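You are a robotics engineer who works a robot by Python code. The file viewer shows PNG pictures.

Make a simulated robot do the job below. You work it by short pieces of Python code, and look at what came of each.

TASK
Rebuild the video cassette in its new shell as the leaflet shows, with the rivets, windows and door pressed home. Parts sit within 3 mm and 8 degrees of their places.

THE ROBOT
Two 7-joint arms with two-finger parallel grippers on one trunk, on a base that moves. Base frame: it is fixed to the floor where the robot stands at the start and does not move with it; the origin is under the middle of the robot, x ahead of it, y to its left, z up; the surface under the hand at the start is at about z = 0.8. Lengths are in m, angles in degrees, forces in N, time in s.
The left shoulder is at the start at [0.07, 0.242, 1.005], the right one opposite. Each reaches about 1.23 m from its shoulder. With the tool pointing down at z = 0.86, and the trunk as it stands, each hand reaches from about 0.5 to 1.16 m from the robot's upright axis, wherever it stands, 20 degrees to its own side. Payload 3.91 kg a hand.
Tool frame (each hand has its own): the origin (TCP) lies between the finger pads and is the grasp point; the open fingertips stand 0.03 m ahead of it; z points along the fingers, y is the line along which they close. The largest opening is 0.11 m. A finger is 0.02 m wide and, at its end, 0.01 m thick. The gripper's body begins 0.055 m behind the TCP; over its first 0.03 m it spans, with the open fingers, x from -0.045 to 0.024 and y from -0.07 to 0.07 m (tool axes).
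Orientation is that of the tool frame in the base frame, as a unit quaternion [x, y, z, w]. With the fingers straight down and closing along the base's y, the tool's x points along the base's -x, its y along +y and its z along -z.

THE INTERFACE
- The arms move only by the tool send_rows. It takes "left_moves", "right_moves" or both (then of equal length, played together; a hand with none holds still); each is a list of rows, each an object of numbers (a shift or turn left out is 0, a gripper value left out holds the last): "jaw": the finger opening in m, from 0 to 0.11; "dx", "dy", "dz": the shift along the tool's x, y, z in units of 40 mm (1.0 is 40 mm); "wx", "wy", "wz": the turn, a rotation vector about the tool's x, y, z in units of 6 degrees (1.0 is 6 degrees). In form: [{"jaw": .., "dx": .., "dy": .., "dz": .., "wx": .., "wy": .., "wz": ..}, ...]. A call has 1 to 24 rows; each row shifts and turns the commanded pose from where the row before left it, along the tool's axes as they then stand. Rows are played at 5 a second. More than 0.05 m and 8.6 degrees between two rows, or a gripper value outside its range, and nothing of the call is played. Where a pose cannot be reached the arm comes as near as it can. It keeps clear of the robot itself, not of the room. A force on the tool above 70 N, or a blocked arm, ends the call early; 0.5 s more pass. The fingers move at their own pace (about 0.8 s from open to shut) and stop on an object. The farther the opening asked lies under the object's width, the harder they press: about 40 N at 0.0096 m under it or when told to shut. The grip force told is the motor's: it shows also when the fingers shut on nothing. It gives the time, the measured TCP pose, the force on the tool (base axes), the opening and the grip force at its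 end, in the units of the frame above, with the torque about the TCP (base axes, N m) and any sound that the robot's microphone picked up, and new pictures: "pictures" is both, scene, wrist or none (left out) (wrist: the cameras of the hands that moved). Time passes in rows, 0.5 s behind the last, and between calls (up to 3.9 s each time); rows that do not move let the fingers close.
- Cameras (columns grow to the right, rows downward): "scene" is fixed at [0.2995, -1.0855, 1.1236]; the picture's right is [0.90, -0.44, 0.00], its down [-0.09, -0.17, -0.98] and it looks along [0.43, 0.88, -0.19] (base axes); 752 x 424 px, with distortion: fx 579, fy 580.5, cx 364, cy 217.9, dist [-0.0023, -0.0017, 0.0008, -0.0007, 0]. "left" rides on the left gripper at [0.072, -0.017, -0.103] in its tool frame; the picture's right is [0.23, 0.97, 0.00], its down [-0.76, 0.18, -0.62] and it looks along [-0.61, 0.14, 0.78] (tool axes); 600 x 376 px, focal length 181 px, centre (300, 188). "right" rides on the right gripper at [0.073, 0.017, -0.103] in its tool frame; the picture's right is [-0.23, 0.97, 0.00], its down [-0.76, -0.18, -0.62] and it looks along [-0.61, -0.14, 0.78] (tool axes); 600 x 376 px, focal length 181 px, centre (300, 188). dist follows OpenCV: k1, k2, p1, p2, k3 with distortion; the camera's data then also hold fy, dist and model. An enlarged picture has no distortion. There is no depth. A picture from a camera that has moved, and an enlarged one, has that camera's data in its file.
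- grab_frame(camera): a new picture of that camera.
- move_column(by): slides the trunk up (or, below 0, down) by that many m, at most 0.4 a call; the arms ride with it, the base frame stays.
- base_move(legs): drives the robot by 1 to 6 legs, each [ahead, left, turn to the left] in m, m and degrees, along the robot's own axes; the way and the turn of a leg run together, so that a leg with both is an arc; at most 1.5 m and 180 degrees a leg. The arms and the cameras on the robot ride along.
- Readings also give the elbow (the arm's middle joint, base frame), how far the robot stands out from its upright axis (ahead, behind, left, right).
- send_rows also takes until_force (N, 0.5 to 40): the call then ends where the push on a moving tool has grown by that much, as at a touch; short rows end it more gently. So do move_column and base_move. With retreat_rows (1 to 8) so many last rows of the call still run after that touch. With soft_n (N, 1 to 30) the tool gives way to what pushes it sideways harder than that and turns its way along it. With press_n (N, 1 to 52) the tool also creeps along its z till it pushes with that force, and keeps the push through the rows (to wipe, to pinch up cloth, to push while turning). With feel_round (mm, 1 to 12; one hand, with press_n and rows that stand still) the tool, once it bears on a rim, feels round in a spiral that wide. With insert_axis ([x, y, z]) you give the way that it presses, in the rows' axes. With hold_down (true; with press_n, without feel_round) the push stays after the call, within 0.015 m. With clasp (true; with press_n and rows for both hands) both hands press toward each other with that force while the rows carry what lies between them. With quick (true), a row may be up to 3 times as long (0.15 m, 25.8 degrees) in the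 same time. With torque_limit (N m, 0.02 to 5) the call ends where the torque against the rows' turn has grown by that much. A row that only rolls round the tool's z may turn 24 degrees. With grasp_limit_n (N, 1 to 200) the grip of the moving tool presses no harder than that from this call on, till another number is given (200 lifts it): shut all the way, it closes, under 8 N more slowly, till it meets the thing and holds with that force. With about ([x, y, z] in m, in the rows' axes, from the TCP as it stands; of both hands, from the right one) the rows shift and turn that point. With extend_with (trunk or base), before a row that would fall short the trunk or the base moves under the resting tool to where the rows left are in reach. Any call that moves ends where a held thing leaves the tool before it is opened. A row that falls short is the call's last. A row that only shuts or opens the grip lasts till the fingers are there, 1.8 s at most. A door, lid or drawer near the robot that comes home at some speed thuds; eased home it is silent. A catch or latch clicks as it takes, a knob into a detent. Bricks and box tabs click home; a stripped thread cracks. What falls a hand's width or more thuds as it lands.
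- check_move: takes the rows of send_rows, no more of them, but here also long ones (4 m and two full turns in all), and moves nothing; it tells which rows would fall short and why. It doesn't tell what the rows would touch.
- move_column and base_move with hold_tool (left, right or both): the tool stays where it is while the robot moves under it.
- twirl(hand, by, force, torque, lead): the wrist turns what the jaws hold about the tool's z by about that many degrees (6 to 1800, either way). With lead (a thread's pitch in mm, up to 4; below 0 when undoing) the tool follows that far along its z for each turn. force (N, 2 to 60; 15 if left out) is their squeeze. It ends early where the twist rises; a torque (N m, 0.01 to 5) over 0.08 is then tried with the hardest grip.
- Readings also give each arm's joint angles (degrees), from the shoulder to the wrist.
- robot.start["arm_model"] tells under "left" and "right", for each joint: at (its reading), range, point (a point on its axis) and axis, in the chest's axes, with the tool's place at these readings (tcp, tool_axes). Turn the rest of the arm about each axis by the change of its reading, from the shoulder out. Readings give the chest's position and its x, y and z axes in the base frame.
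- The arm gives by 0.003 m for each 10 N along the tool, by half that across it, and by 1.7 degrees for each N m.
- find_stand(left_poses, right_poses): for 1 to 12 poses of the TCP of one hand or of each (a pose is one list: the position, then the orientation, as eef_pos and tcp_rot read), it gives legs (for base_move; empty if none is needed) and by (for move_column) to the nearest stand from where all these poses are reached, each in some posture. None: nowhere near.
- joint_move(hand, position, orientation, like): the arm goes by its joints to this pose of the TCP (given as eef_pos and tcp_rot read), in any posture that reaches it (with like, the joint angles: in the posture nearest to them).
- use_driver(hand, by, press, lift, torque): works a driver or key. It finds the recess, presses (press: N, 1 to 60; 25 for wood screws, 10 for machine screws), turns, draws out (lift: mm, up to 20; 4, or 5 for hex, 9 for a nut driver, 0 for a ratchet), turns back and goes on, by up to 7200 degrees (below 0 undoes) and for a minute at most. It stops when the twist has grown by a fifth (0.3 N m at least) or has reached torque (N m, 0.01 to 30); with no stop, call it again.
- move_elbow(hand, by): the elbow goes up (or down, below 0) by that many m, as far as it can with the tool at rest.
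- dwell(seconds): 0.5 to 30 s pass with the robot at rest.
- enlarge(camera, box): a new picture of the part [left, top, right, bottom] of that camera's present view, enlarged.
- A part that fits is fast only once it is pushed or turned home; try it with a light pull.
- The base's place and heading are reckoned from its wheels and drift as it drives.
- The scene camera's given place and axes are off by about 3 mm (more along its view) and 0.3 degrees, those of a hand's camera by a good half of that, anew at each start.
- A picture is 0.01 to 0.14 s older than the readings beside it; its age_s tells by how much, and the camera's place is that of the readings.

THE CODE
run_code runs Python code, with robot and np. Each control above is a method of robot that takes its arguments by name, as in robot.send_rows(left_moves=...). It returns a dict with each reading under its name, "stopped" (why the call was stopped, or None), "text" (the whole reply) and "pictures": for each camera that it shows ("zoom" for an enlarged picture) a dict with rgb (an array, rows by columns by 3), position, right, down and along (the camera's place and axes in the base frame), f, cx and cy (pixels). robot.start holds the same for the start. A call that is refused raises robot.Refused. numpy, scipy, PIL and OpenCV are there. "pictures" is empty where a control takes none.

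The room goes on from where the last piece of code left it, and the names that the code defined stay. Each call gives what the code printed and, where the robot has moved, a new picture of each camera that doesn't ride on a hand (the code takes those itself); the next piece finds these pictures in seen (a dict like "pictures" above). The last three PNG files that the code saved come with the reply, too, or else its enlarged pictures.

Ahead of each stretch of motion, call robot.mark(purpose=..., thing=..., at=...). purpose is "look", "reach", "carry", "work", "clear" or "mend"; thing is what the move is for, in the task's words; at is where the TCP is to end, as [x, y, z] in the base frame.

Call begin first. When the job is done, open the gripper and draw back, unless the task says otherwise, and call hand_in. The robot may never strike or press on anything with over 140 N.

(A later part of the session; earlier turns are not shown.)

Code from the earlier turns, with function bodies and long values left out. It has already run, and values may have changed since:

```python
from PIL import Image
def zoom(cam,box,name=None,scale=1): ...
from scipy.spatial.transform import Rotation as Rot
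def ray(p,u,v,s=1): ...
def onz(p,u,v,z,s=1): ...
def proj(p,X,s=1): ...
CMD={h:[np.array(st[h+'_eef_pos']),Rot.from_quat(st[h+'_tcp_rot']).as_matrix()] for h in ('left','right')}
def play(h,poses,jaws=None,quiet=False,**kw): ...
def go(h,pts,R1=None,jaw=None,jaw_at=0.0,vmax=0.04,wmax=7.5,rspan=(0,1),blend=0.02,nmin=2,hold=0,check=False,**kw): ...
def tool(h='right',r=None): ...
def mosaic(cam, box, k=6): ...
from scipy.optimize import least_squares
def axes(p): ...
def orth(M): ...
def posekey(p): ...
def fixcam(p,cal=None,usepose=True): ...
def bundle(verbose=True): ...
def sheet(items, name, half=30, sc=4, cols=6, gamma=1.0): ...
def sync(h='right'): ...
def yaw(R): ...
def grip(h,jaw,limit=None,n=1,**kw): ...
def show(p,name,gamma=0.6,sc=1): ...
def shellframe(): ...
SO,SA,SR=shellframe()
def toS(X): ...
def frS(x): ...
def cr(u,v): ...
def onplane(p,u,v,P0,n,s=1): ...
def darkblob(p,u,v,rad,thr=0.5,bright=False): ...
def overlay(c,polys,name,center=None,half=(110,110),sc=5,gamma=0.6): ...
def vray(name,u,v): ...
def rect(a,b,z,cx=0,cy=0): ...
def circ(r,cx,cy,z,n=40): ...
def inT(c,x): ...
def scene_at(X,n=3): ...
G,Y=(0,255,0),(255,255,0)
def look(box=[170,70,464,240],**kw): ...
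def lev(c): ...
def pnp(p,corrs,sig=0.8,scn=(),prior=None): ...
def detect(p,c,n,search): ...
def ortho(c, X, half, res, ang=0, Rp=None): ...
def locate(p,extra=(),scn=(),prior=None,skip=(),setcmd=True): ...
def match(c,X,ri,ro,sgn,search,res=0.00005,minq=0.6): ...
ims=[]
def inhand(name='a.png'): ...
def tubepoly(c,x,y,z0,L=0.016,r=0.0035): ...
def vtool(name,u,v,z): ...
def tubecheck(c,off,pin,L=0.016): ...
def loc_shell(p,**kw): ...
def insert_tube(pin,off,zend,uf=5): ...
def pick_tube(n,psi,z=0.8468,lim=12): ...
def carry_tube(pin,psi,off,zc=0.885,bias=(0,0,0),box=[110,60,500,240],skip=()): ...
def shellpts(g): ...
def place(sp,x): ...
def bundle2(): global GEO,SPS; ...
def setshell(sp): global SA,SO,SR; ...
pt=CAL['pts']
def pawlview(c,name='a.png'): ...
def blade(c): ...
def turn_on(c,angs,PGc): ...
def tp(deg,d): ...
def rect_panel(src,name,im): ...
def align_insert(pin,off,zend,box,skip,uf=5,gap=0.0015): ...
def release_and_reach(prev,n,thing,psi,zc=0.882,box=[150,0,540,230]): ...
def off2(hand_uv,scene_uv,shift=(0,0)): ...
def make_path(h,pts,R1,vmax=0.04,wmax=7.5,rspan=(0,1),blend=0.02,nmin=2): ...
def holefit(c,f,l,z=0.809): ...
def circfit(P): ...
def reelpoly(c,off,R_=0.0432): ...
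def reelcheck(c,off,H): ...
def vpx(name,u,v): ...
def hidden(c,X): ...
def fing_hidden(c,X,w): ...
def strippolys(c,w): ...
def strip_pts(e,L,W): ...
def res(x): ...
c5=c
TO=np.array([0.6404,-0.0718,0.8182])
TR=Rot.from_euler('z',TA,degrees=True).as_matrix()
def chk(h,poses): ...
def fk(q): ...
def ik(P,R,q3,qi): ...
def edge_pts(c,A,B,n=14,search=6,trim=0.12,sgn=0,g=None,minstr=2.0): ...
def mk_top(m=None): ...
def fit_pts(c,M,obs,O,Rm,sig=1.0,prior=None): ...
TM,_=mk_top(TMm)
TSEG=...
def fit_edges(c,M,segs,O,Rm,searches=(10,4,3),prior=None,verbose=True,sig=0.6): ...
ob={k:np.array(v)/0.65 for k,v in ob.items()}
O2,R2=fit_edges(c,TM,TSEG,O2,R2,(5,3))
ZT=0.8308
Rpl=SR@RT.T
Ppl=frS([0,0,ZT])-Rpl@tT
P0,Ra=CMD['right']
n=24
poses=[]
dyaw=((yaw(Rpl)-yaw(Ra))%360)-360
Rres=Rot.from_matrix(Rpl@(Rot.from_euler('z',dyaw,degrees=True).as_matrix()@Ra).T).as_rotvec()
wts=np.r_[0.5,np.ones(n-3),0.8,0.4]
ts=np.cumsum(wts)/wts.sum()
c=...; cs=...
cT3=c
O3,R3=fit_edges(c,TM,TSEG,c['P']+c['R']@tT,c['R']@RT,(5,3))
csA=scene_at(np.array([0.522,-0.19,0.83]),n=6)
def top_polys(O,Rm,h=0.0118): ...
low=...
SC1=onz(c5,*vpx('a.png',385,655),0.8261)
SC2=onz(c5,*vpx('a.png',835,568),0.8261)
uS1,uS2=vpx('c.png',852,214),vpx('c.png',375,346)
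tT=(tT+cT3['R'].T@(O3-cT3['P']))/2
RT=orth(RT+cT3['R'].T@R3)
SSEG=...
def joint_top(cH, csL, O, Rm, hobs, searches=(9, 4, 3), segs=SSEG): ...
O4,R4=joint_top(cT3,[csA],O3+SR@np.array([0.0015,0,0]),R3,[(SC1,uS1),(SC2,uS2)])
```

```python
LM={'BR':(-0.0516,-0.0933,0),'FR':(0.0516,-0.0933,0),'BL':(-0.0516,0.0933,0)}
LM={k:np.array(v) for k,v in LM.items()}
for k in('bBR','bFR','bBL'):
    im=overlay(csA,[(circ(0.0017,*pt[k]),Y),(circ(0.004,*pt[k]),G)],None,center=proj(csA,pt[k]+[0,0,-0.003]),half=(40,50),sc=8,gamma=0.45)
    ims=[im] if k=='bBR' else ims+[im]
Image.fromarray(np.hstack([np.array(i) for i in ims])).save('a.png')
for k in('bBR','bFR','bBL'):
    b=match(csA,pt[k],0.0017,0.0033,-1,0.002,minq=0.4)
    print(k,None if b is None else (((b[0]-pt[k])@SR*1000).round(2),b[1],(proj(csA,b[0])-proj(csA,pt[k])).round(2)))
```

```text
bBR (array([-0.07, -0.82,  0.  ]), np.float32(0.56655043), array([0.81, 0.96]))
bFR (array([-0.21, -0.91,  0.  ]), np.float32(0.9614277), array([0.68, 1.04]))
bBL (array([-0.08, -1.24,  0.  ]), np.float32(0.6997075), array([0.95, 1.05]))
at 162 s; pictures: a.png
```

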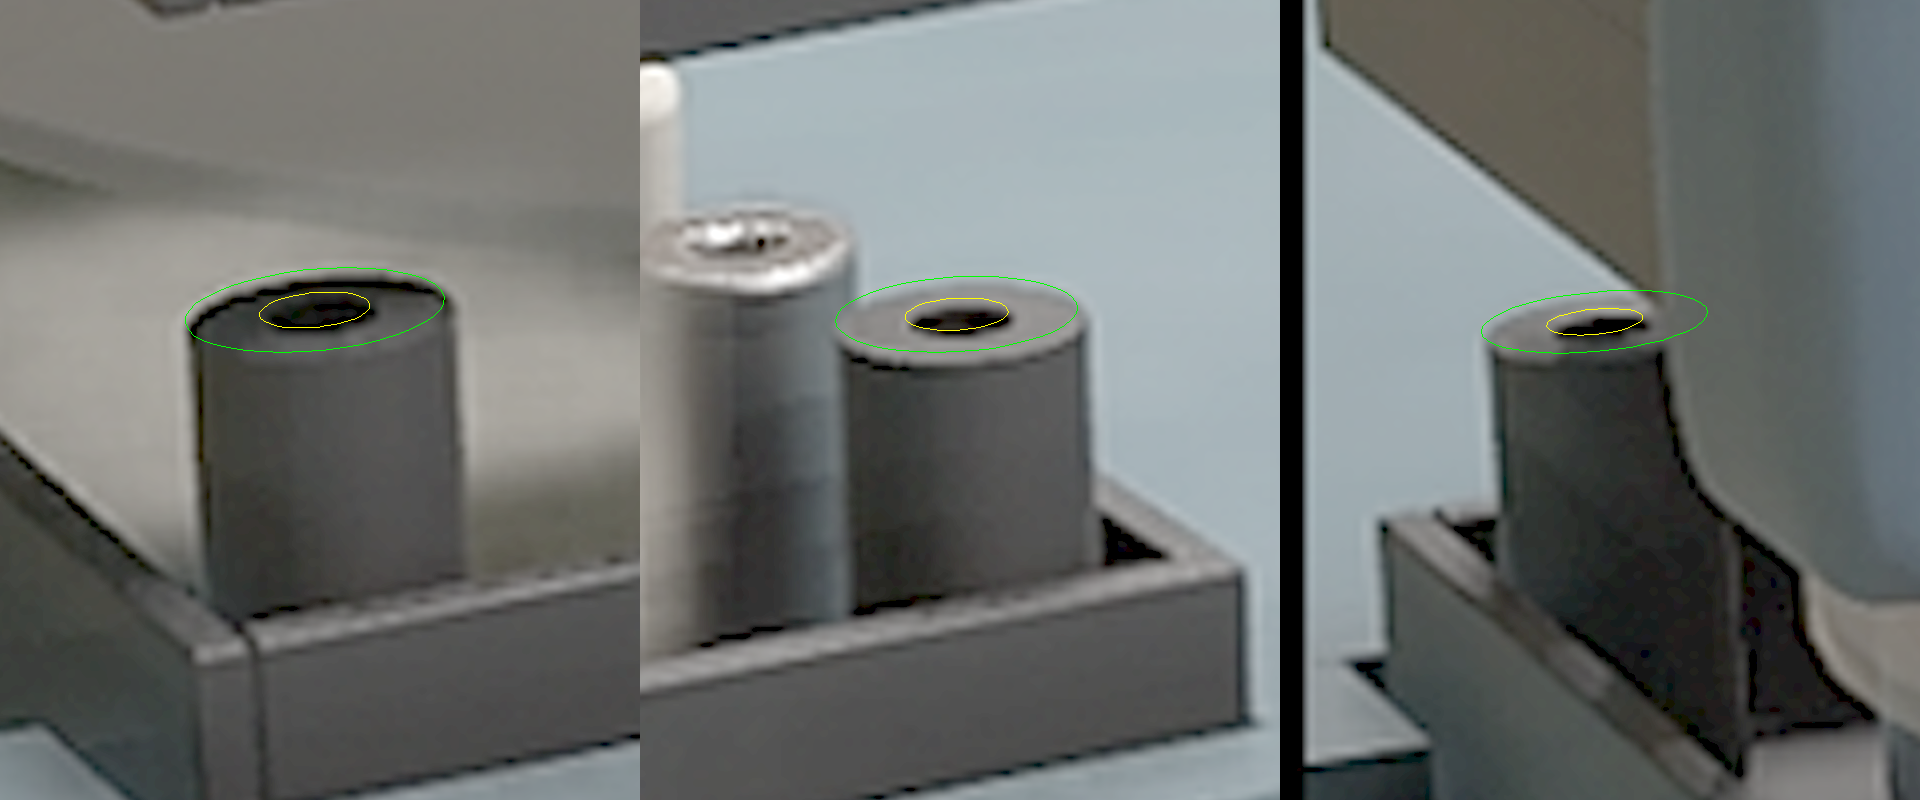

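```python
def shifted(cs_,du=0.85,dv=1.0):
    q=dict(cs_);q['cx']=q['cx']+du;q['cy']=q['cy']+dv;q.pop('g',None);return q
csA2=shifted(csA)
O4,R4=joint_top(cT3,[csA2],O4,R4,[(SC1,uS1),(SC2,uS2)],searches=(4,3))
for k in ('Fp_','Bp_','Fm_','Bm_'): print(k,((toS(O4+R4@TM[k])-TM[k]*[1,1,0])*1000).round(2))
overlay(csA2,top_polys(O4,R4)+low,'b.png',center=(376,210),half=(376,210),sc=1.5)
```

```text
{'lfplbp': -0.1, 'lbplbm': 0.2, 'lbmlfm': 0.1, 'lfmlfp': 0.3, 'FpFp_': -0.3, 'FpnOp': 0.0, 'nIpnIm': 0.4, 'FmBm': 0.1, 'w1mw2m': 0.0, 'w4mw1m': -0.1, 'w1pw2p': -0.0} [-6.2 -1.4 -6.6  1.2 -0.8  0.2  0.2]
top in shell [ -0.53   0.05 850.47] rot [-0.79  0.01  0.4 ] sd [0.09 0.19 0.07 0.04 0.09 0.09]
Fp_ [  0.13   0.26 839.94]
Bp_ [  0.13  -0.46 839.95]
Fm_ [ -1.19   0.24 837.38]
Bm_ [ -1.18  -0.49 837.4 ]
at 162 s; pictures: b.png
```

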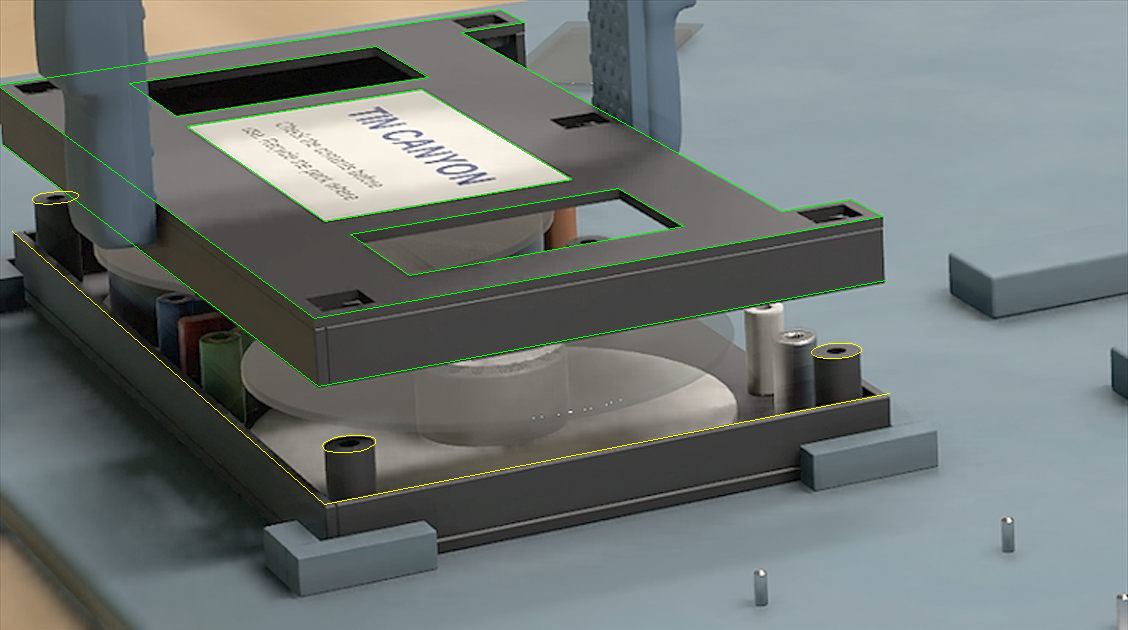

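```python
def set_from_top(O,Rm): 
    R_=Rm@RT.T;CMD['right']=[O-R_@tT,R_]
def top_to(f,l,z,rv=(0,0,0)):
    Rm=SR@Rot.from_rotvec(rv,degrees=True).as_matrix();R_=Rm@RT.T
    return frS([f,l,z])-R_@tT,R_
set_from_top(O4+SR@np.array([0.0001,0,0]),R4)
poses=[top_to(-0.0002,0,0.847,(-0.3,0,0.15)),top_to(0,0,0.8435),top_to(0,0,0.841),top_to(0,0,0.8402),top_to(0,0,0.8402)]
r=play('right',poses)
def meas_top(Og,Rg,hob=True):
    global cH,csA2
    p=mosaic('right',(150,0,380,230));cH=fixcam(p)
    csA2=shifted(scene_at(np.array([0.522,-0.19,0.83]),n=6))
    return cH,csA2
meas_top(None,None)
overlay(cH,[],'c.png',center=proj(cH,frS([-0.0045,-0.05,0.826])),half=(130,100),sc=4.5)
O5,R5=joint_top(cH,[csA2],frS([0,0,0.8402]),SR,[],searches=(7,4,3))
overlay(csA2,top_polys(O5,R5)+low,'b.png',center=(376,210),half=(376,210),sc=2.2)
```

```text
t 163.7 stopped None pos [ 0.5064 -0.1393  0.8637] err mm [-1.  -1.4  0.9] rot err [ 0.29 -0.43 -0.41] F [-0.3, -0.3, 0.0] w 0.0889 gf 20.3
   joints [111.9, 49.3, -104.5, 138.0, -79.3, 81.4, 170.4] elbow [0.4285, -0.6293, 1.1273] chest [0.0106, -0.001, 0.9962]
   >> right joints allow a turn about the tool's z of [0.0, -340.0]
   >> right joints allow a turn about the tool's z of [0.0, -340.0]
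{'lfplbp': -0.1, 'lbplbm': 0.1, 'lbmlfm': 0.1, 'lfmlfp': 0.3, 'FpFp_': -0.1, 'FpnOp': -0.3, 'nIpnIm': 0.4, 'FmBm': 0.1, 'w1mw2m': 0.0, 'w4mw1m': -0.1, 'w1pw2p': 0.1} [-1.3  0.4  0. ]
top in shell [ -0.49  -0.48 840.61] rot [-0.29 -0.18 -0.38] sd [0.5  2.16 0.65 0.06 0.11 0.11]
at 164 s; pictures: scene, c.png, b.png
```

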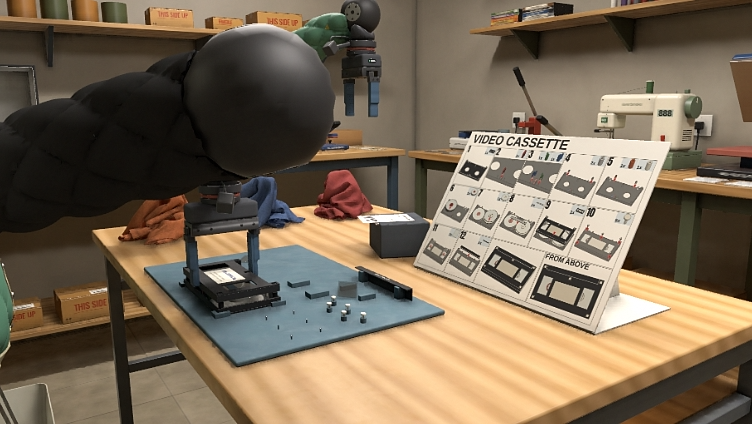

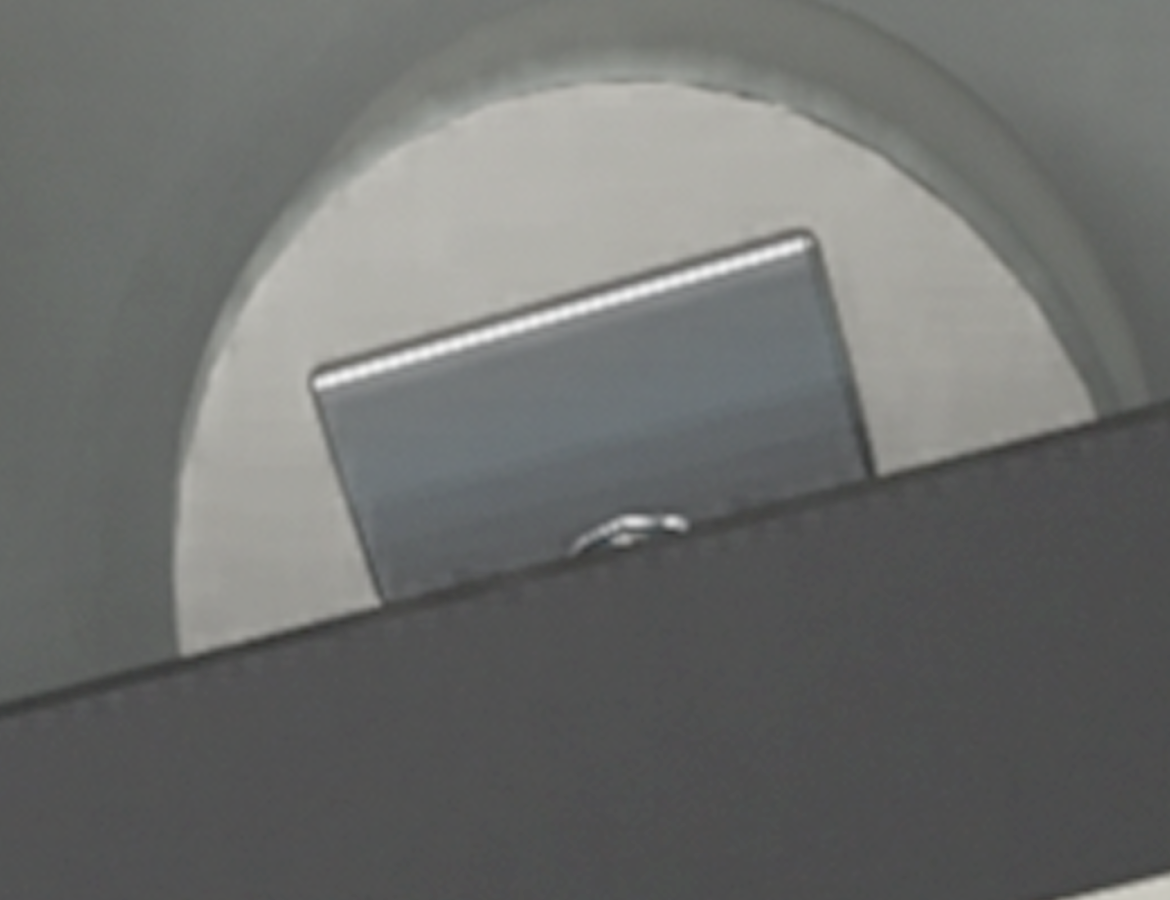

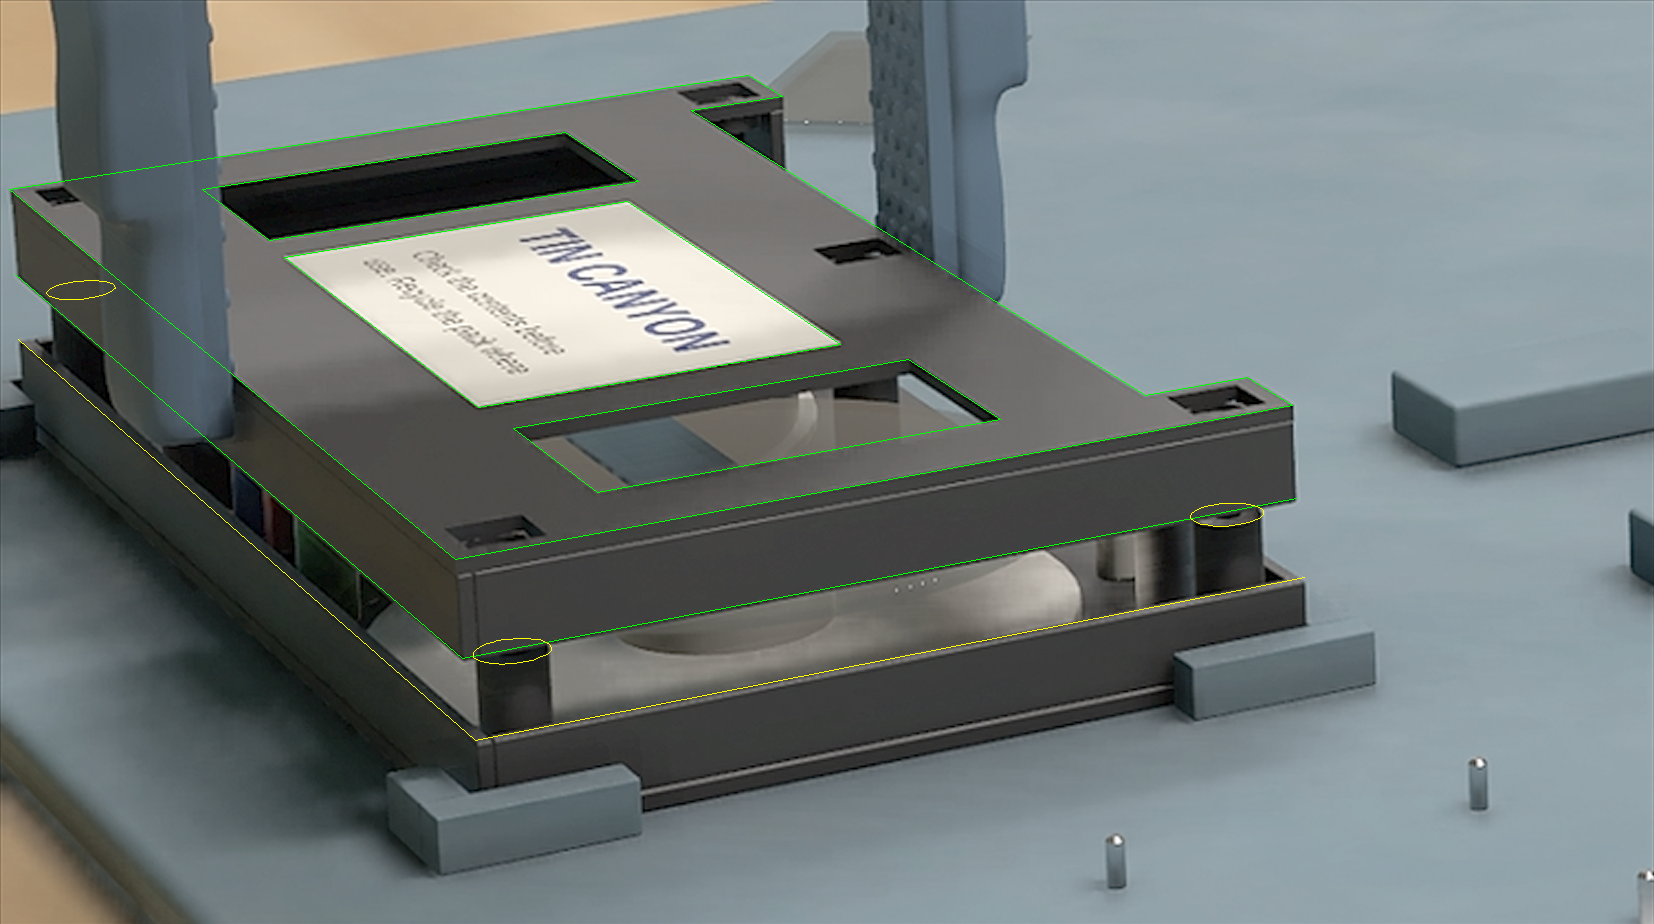

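```python
uS1,uS2=vpx('c.png',814,228),vpx('c.png',308,371)
SC1b=SC1+SR@np.array([0.0004,0,0]);SC2b=SC2+SR@np.array([0.0004,0,0])
for a_,b_ in((SC1,SC2),(SC1-SR@np.array([0.0005,0,0]),SC2-SR@np.array([0.0005,0,0]))):
    O5,R5=joint_top(cH,[csA2],O5,R5,[(a_,uS1),(b_,uS2)],searches=(3,))
    for k in ('Fp_','Bp_','Fm_','Bm_'): print(k,((toS(O5+R5@TM[k])-TM[k]*[1,1,0])*1000).round(2))
overlay(csA2,top_polys(O5,R5)+low,'b.png',center=(376,210),half=(376,210),sc=1.0)
```

```text
{'lfplbp': -0.3, 'lbplbm': 0.3, 'lbmlfm': 0.1, 'lfmlfp': 0.2, 'FpFp_': -0.9, 'FpnOp': 0.1, 'nIpnIm': 0.4, 'FmBm': 0.1, 'w1mw2m': 0.0, 'w4mw1m': -0.2, 'w1pw2p': -0.2} [-1.3 -3.2 -0.8  0.6 -1.3  0.4  0.3]
top in shell [ -0.44  -0.58 840.61] rot [-0.27 -0.17 -0.28] sd [0.07 0.09 0.05 0.04 0.09 0.08]
Fp_ [ -0.86  -0.88 829.4 ]
Bp_ [ -0.86  -0.38 829.09]
Fm_ [  0.04  -0.88 828.52]
Bm_ [  0.04  -0.39 828.22]
{'lfplbp': 0.1, 'lbplbm': -0.1, 'lbmlfm': -0.0, 'lfmlfp': 0.5, 'FpFp_': 0.5, 'FpnOp': -0.5, 'nIpnIm': 0.3, 'FmBm': 0.1, 'w1mw2m': 0.1, 'w4mw1m': 0.0, 'w1pw2p': 0.3} [ 0.8 -0.5  1.9  3.9 -1.4  0.4 -0.2]
top in shell [ -0.7   -0.82 840.75] rot [-0.31 -0.18 -0.47] sd [0.07 0.07 0.05 0.04 0.09 0.08]
Fp_ [ -1.42  -1.3  829.61]
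Bp_ [ -1.42  -0.46 829.29]
Fm_ [  0.1   -1.31 828.61]
Bm_ [  0.11  -0.47 828.28]
at 164 s; pictures: b.png
```

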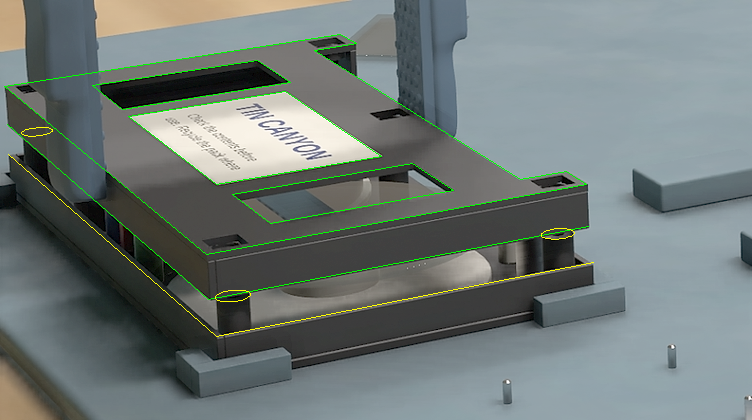

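```python
O5=frS([-0.00055,-0.0007,0.8407]);R5=SR@Rot.from_rotvec([-0.28,-0.17,-0.33],degrees=True).as_matrix()
set_from_top(O5,R5)
poses=[top_to(0.0001,0.0001,z) for z in (0.8403,0.8397,0.8388,0.8378,0.8365,0.835,0.8335,0.832,0.831,0.830,0.8292)]
r=play('right',poses,until_force=3.0)
meas_top(None,None)
O6,R6=joint_top(cH,[csA2],frS([0,0,r['right_eef_pos'][2]-0.0235]),SR,[],searches=(7,4,3))
overlay(csA2,low,'b.png',center=(376,210),half=(376,210),sc=2.2)
show(cH,'a.png',sc=0.7)
```

```text
t 166.5 stopped stopped in row 11 (right hand): the force on the tool changed by as much as was asked; the commanded pose now lies on the row's line, as far along as the tool got pos [ 0.5073 -0.1386  0.8564] err mm [0. 0. 0.] rot err [0.66 0.16 0.07] F [-0.1, -1.0, 0.5] w 0.0889 gf 19.2
   joints [110.9, 49.2, -104.7, 137.9, -79.9, 80.9, 169.8] elbow [0.4306, -0.6286, 1.1244] chest [0.0108, -0.001, 0.9961]
   >> right joints allow a turn about the tool's z of [0.0, -340.0]
   >> right joints allow a turn about the tool's z of [0.0, -340.0]
{'lfplbp': -0.2, 'lbplbm': 0.1, 'lbmlfm': 0.1, 'lfmlfp': 0.3, 'FpFp_': -0.2, 'FpnOp': -0.3, 'nIpnIm': 0.4, 'FmBm': 0.1, 'w1mw2m': 0.0, 'w4mw1m': 0.1, 'w1pw2p': 0.1} [-1.   0.8  0.2]
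top in shell [  0.11  -0.04 831.53] rot [0.09 0.34 0.07] sd [0.5  2.15 0.66 0.06 0.11 0.11]
at 166 s; pictures: scene, b.png, a.png
```

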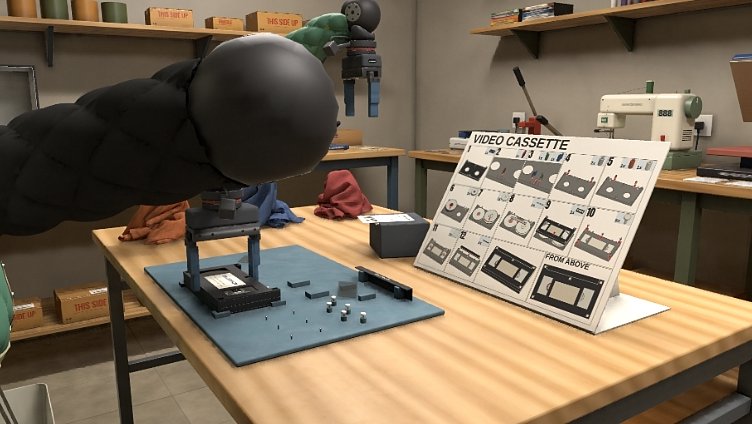

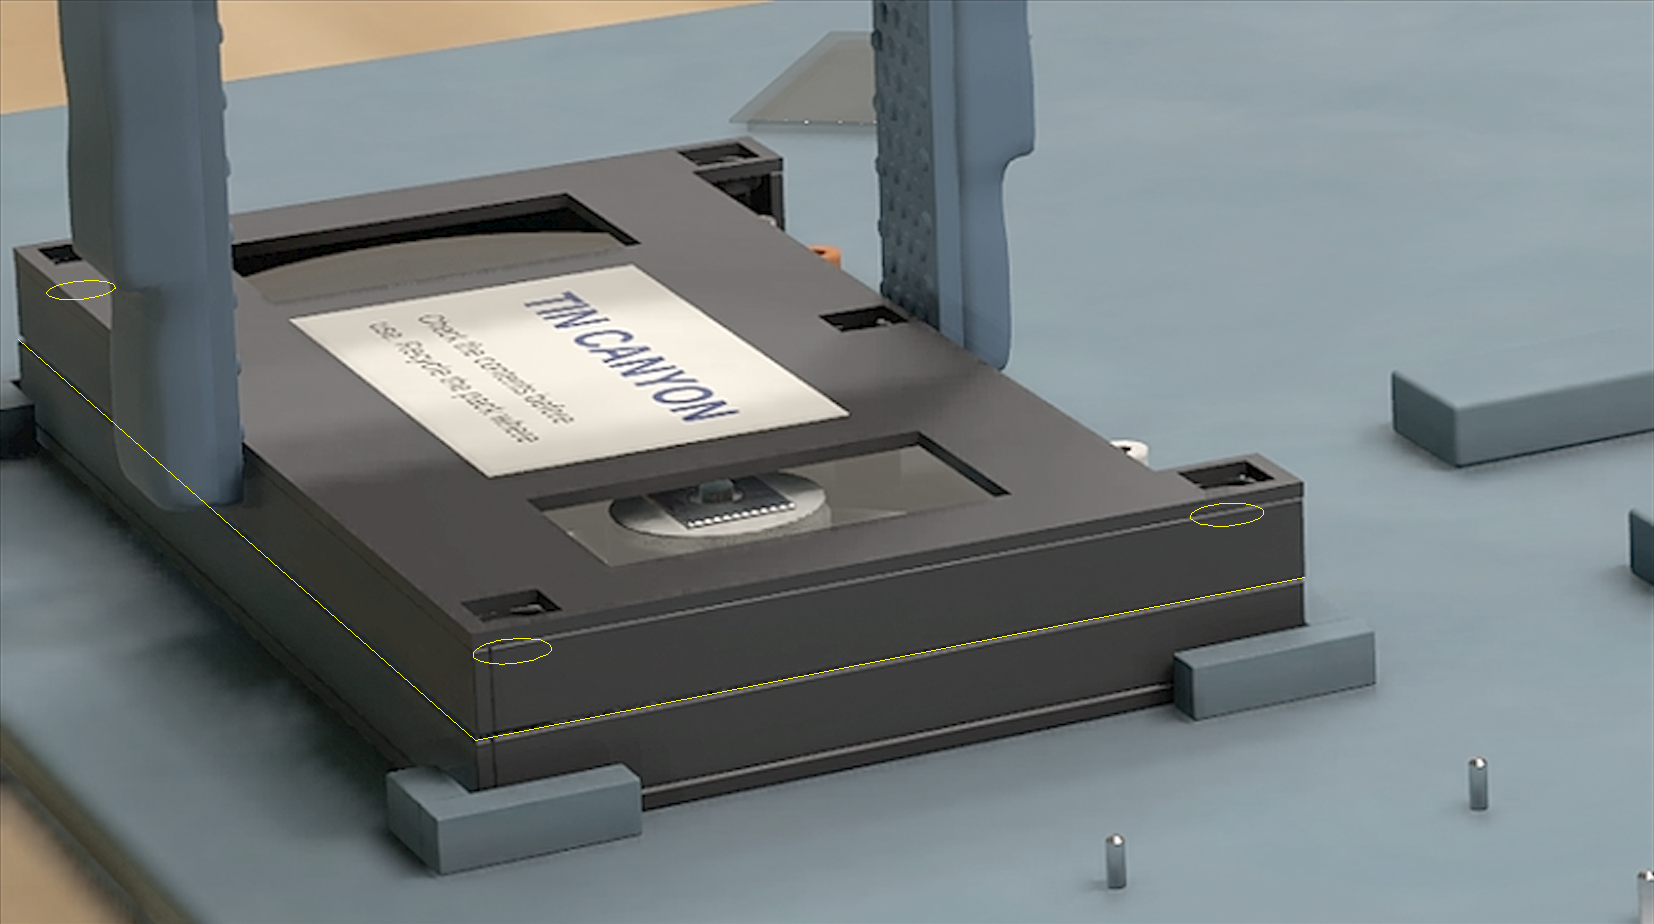

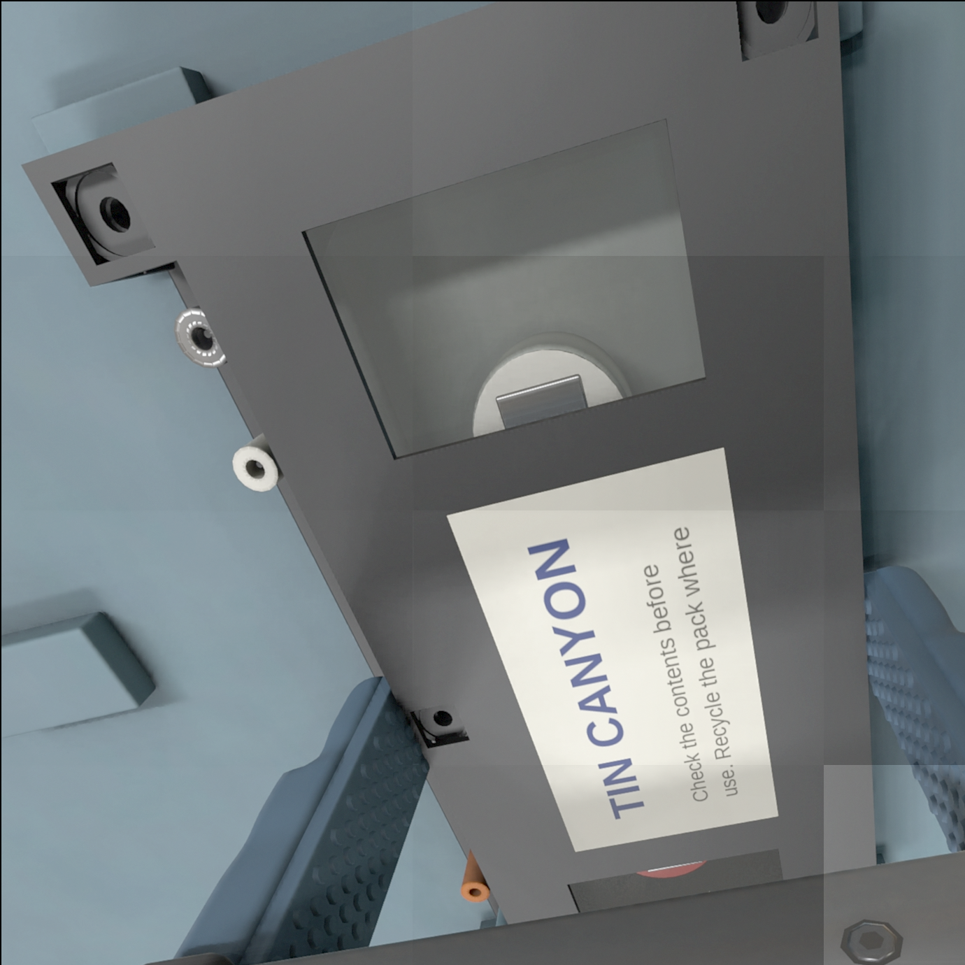

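```python
Oh,Rh=fit_edges(cH,TM,TSEG,cH['P']+cH['R']@tT,cH['R']@RT,(5,3))
def in_top(c,O,Rm,uv,z):
    o,d=ray(c,*uv);n=Rm[:,2];X=o+d*((O+n*z-o)@n)/(d@n);return Rm.T@(X-O)
ims=[]
for (f,l) in((0.04463,-0.08676),(0.03209,0),(-0.04463,-0.08676)):
    X=Oh+Rh@np.array([f,l,-0.003])
    polys=[(np.array([Oh+Rh@np.array([f+0.0018*np.cos(a),l+0.0018*np.sin(a),z]) for a in np.linspace(0,2*np.pi,40)]),col) for z,col in((-0.003,G),)]
    polys.append((np.array([Oh+Rh@np.array([f+a,l+b,0]) for a,b in((.0045,.0045),(.0045,-.0045),(-.0045,-.0045),(-.0045,.0045),(.0045,.0045))]),Y))
    ims.append(np.array(overlay(cH,polys,None,center=proj(cH,X),half=(90,90),sc=3.3,gamma=0.45)))
Image.fromarray(np.hstack(ims)).save('a.png')
cr=shifted(scene_at(pt['rivD']+[-0.005,0,-0.005],n=6))
polys=[]
for k in('rivA','rivB','rivC','rivD','rivE'):
    polys+=[(circ(0.004,*pt[k]),G)]
X=pt['rivE']
polys+=[(np.array([X+[0.006,0,-0.001*i],X+[0.007+(0.001 if i%5==0 else 0),0,-0.001*i]]),Y) for i in range(15)]
overlay(cr,polys,'b.png',center=proj(cr,pt['rivD']+[-0.005,-0.005,-0.008]),half=(130,80),sc=6)
```

```text
edges 138 {'FpBp': -0.8, 'BpBm': -0.4, 'nIpnIm': 2.2, 'nOpFp': 0.1, 'nOpnIp': -1.8, 'w1pw2p': 0.1, 'w2pw3p': 0.1, 'w3pw4p': -0.9, 'w4pw1p': 0.2, 'lfplbp': -2.6, 'lbplbm': 0.3, 'lbmlfm': 0.3, 'lfmlfp': 0.1, 'w4mw3m': 0.4}
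at 166 s; pictures: a.png, b.png
```

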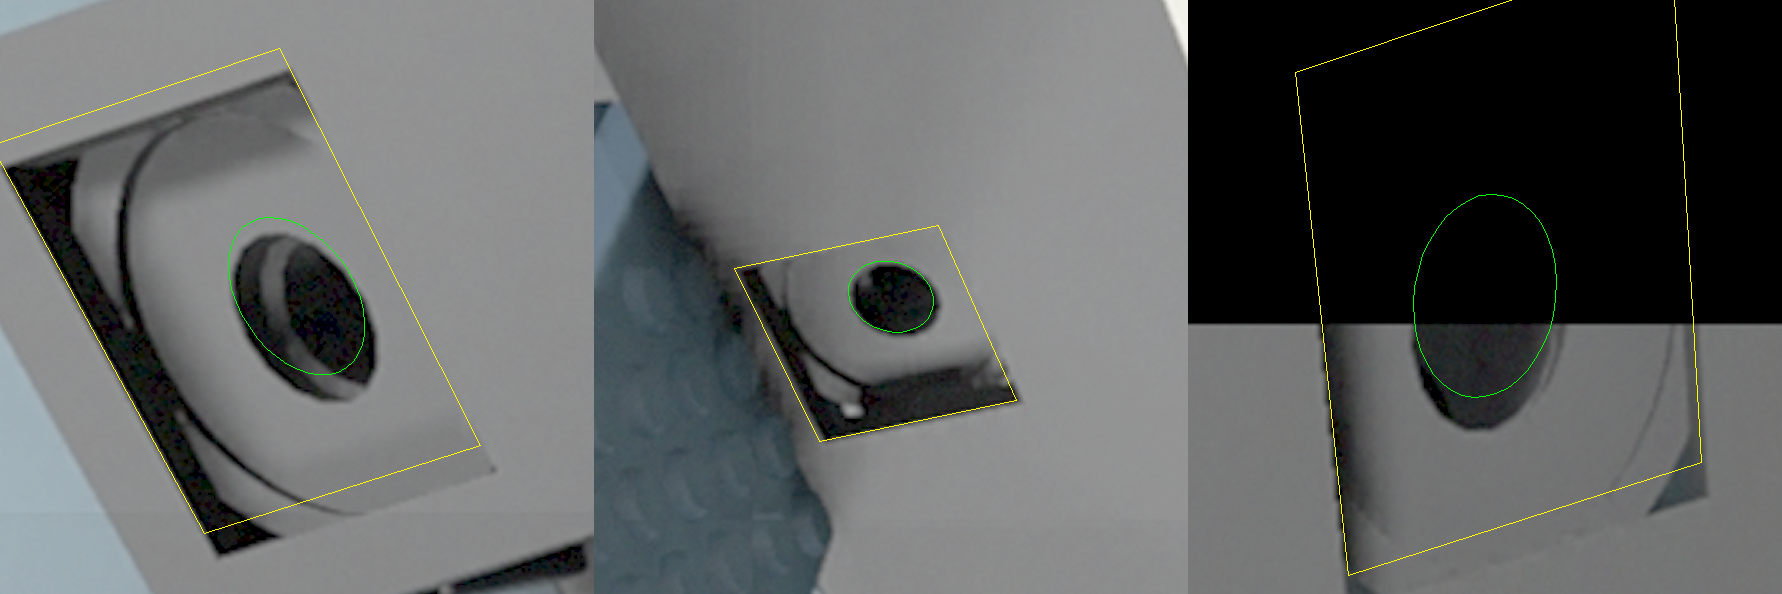

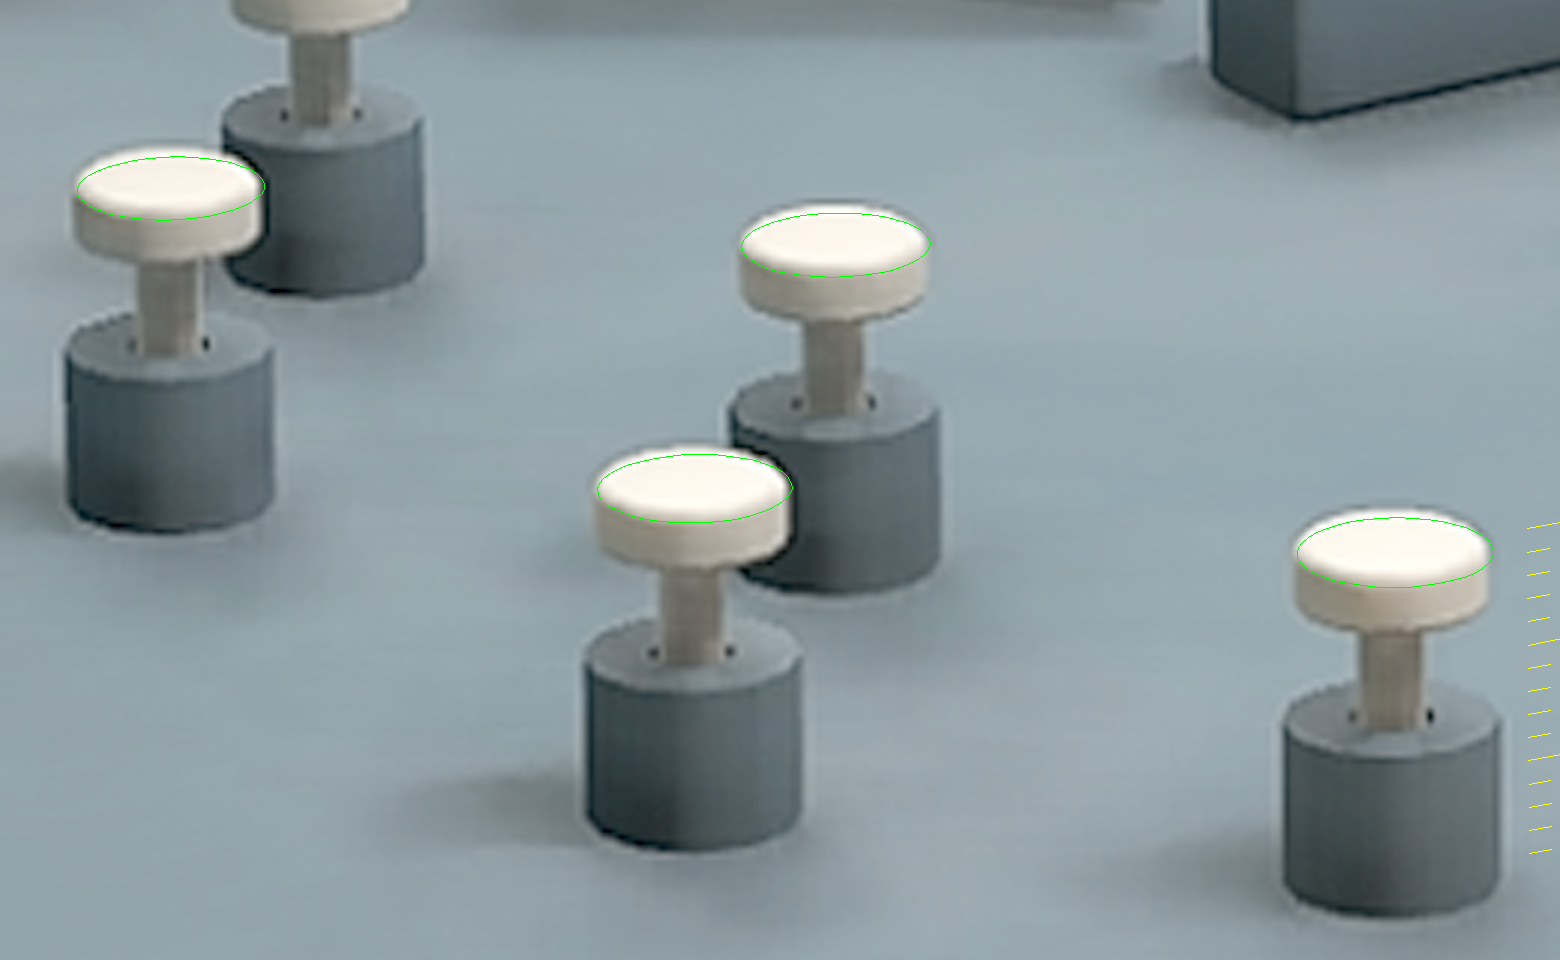

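```python
X=Oh+Rh@np.array([0.04463,-0.08676,-0.003]);u0=proj(cH,X)-90
cv=lambda u,v:u0+np.array([u,v])/3.3
sq=np.array([in_top(cH,Oh,Rh,cv(*q),0) for q in((3,165),(290,70),(495,469),(218,557))]);print((sq*1000).round(2),(sq.mean(0)*1000).round(2))
for z in(-0.002,-0.0025,-0.003,-0.0035):
    b=match(dict(cH),Oh+Rh@np.array([0.04463,-0.0863,z]),0.0019,0.0032,-1,0.0015,minq=0.3)
    print(z,(in_top(cH,Oh,Rh,cv(305,319),z)*1000).round(2),None if b is None else ((Rh.T@(b[0]-Oh)*1000).round(2),b[1]))
# leaflet: finished cassette
z1=zoom('scene',[478,240,548,300]);show(z1,'a.png',gamma=0.8,sc=2)
z2=zoom('scene',[525,255,610,318]);show(z2,'b.png',gamma=0.8,sc=2)
z3=zoom('scene',[420,230,500,285]);show(z3,'c.png',gamma=0.8,sc=2)
```

```text
[[ 49.08 -90.83   0.  ]
 [ 40.14 -90.8    0.  ]
 [ 40.05 -81.69   0.  ]
 [ 49.12 -81.68   0.  ]] [ 44.6  -86.25   0.  ]
-0.002 [ 44.21 -86.16  -2.  ] (array([ 44.2 , -86.16,  -2.  ]), np.float32(0.9812922))
-0.0025 [ 44.47 -86.21  -2.5 ] (array([ 44.46, -86.21,  -2.5 ]), np.float32(0.97926986))
-0.003 [ 44.73 -86.26  -3.  ] (array([ 44.72, -86.27,  -3.  ]), np.float32(0.97930694))
-0.0035 [ 44.99 -86.32  -3.5 ] (array([ 44.98, -86.32,  -3.5 ]), np.float32(0.9773616))
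at 166 s; pictures: a.png, b.png, c.png
```

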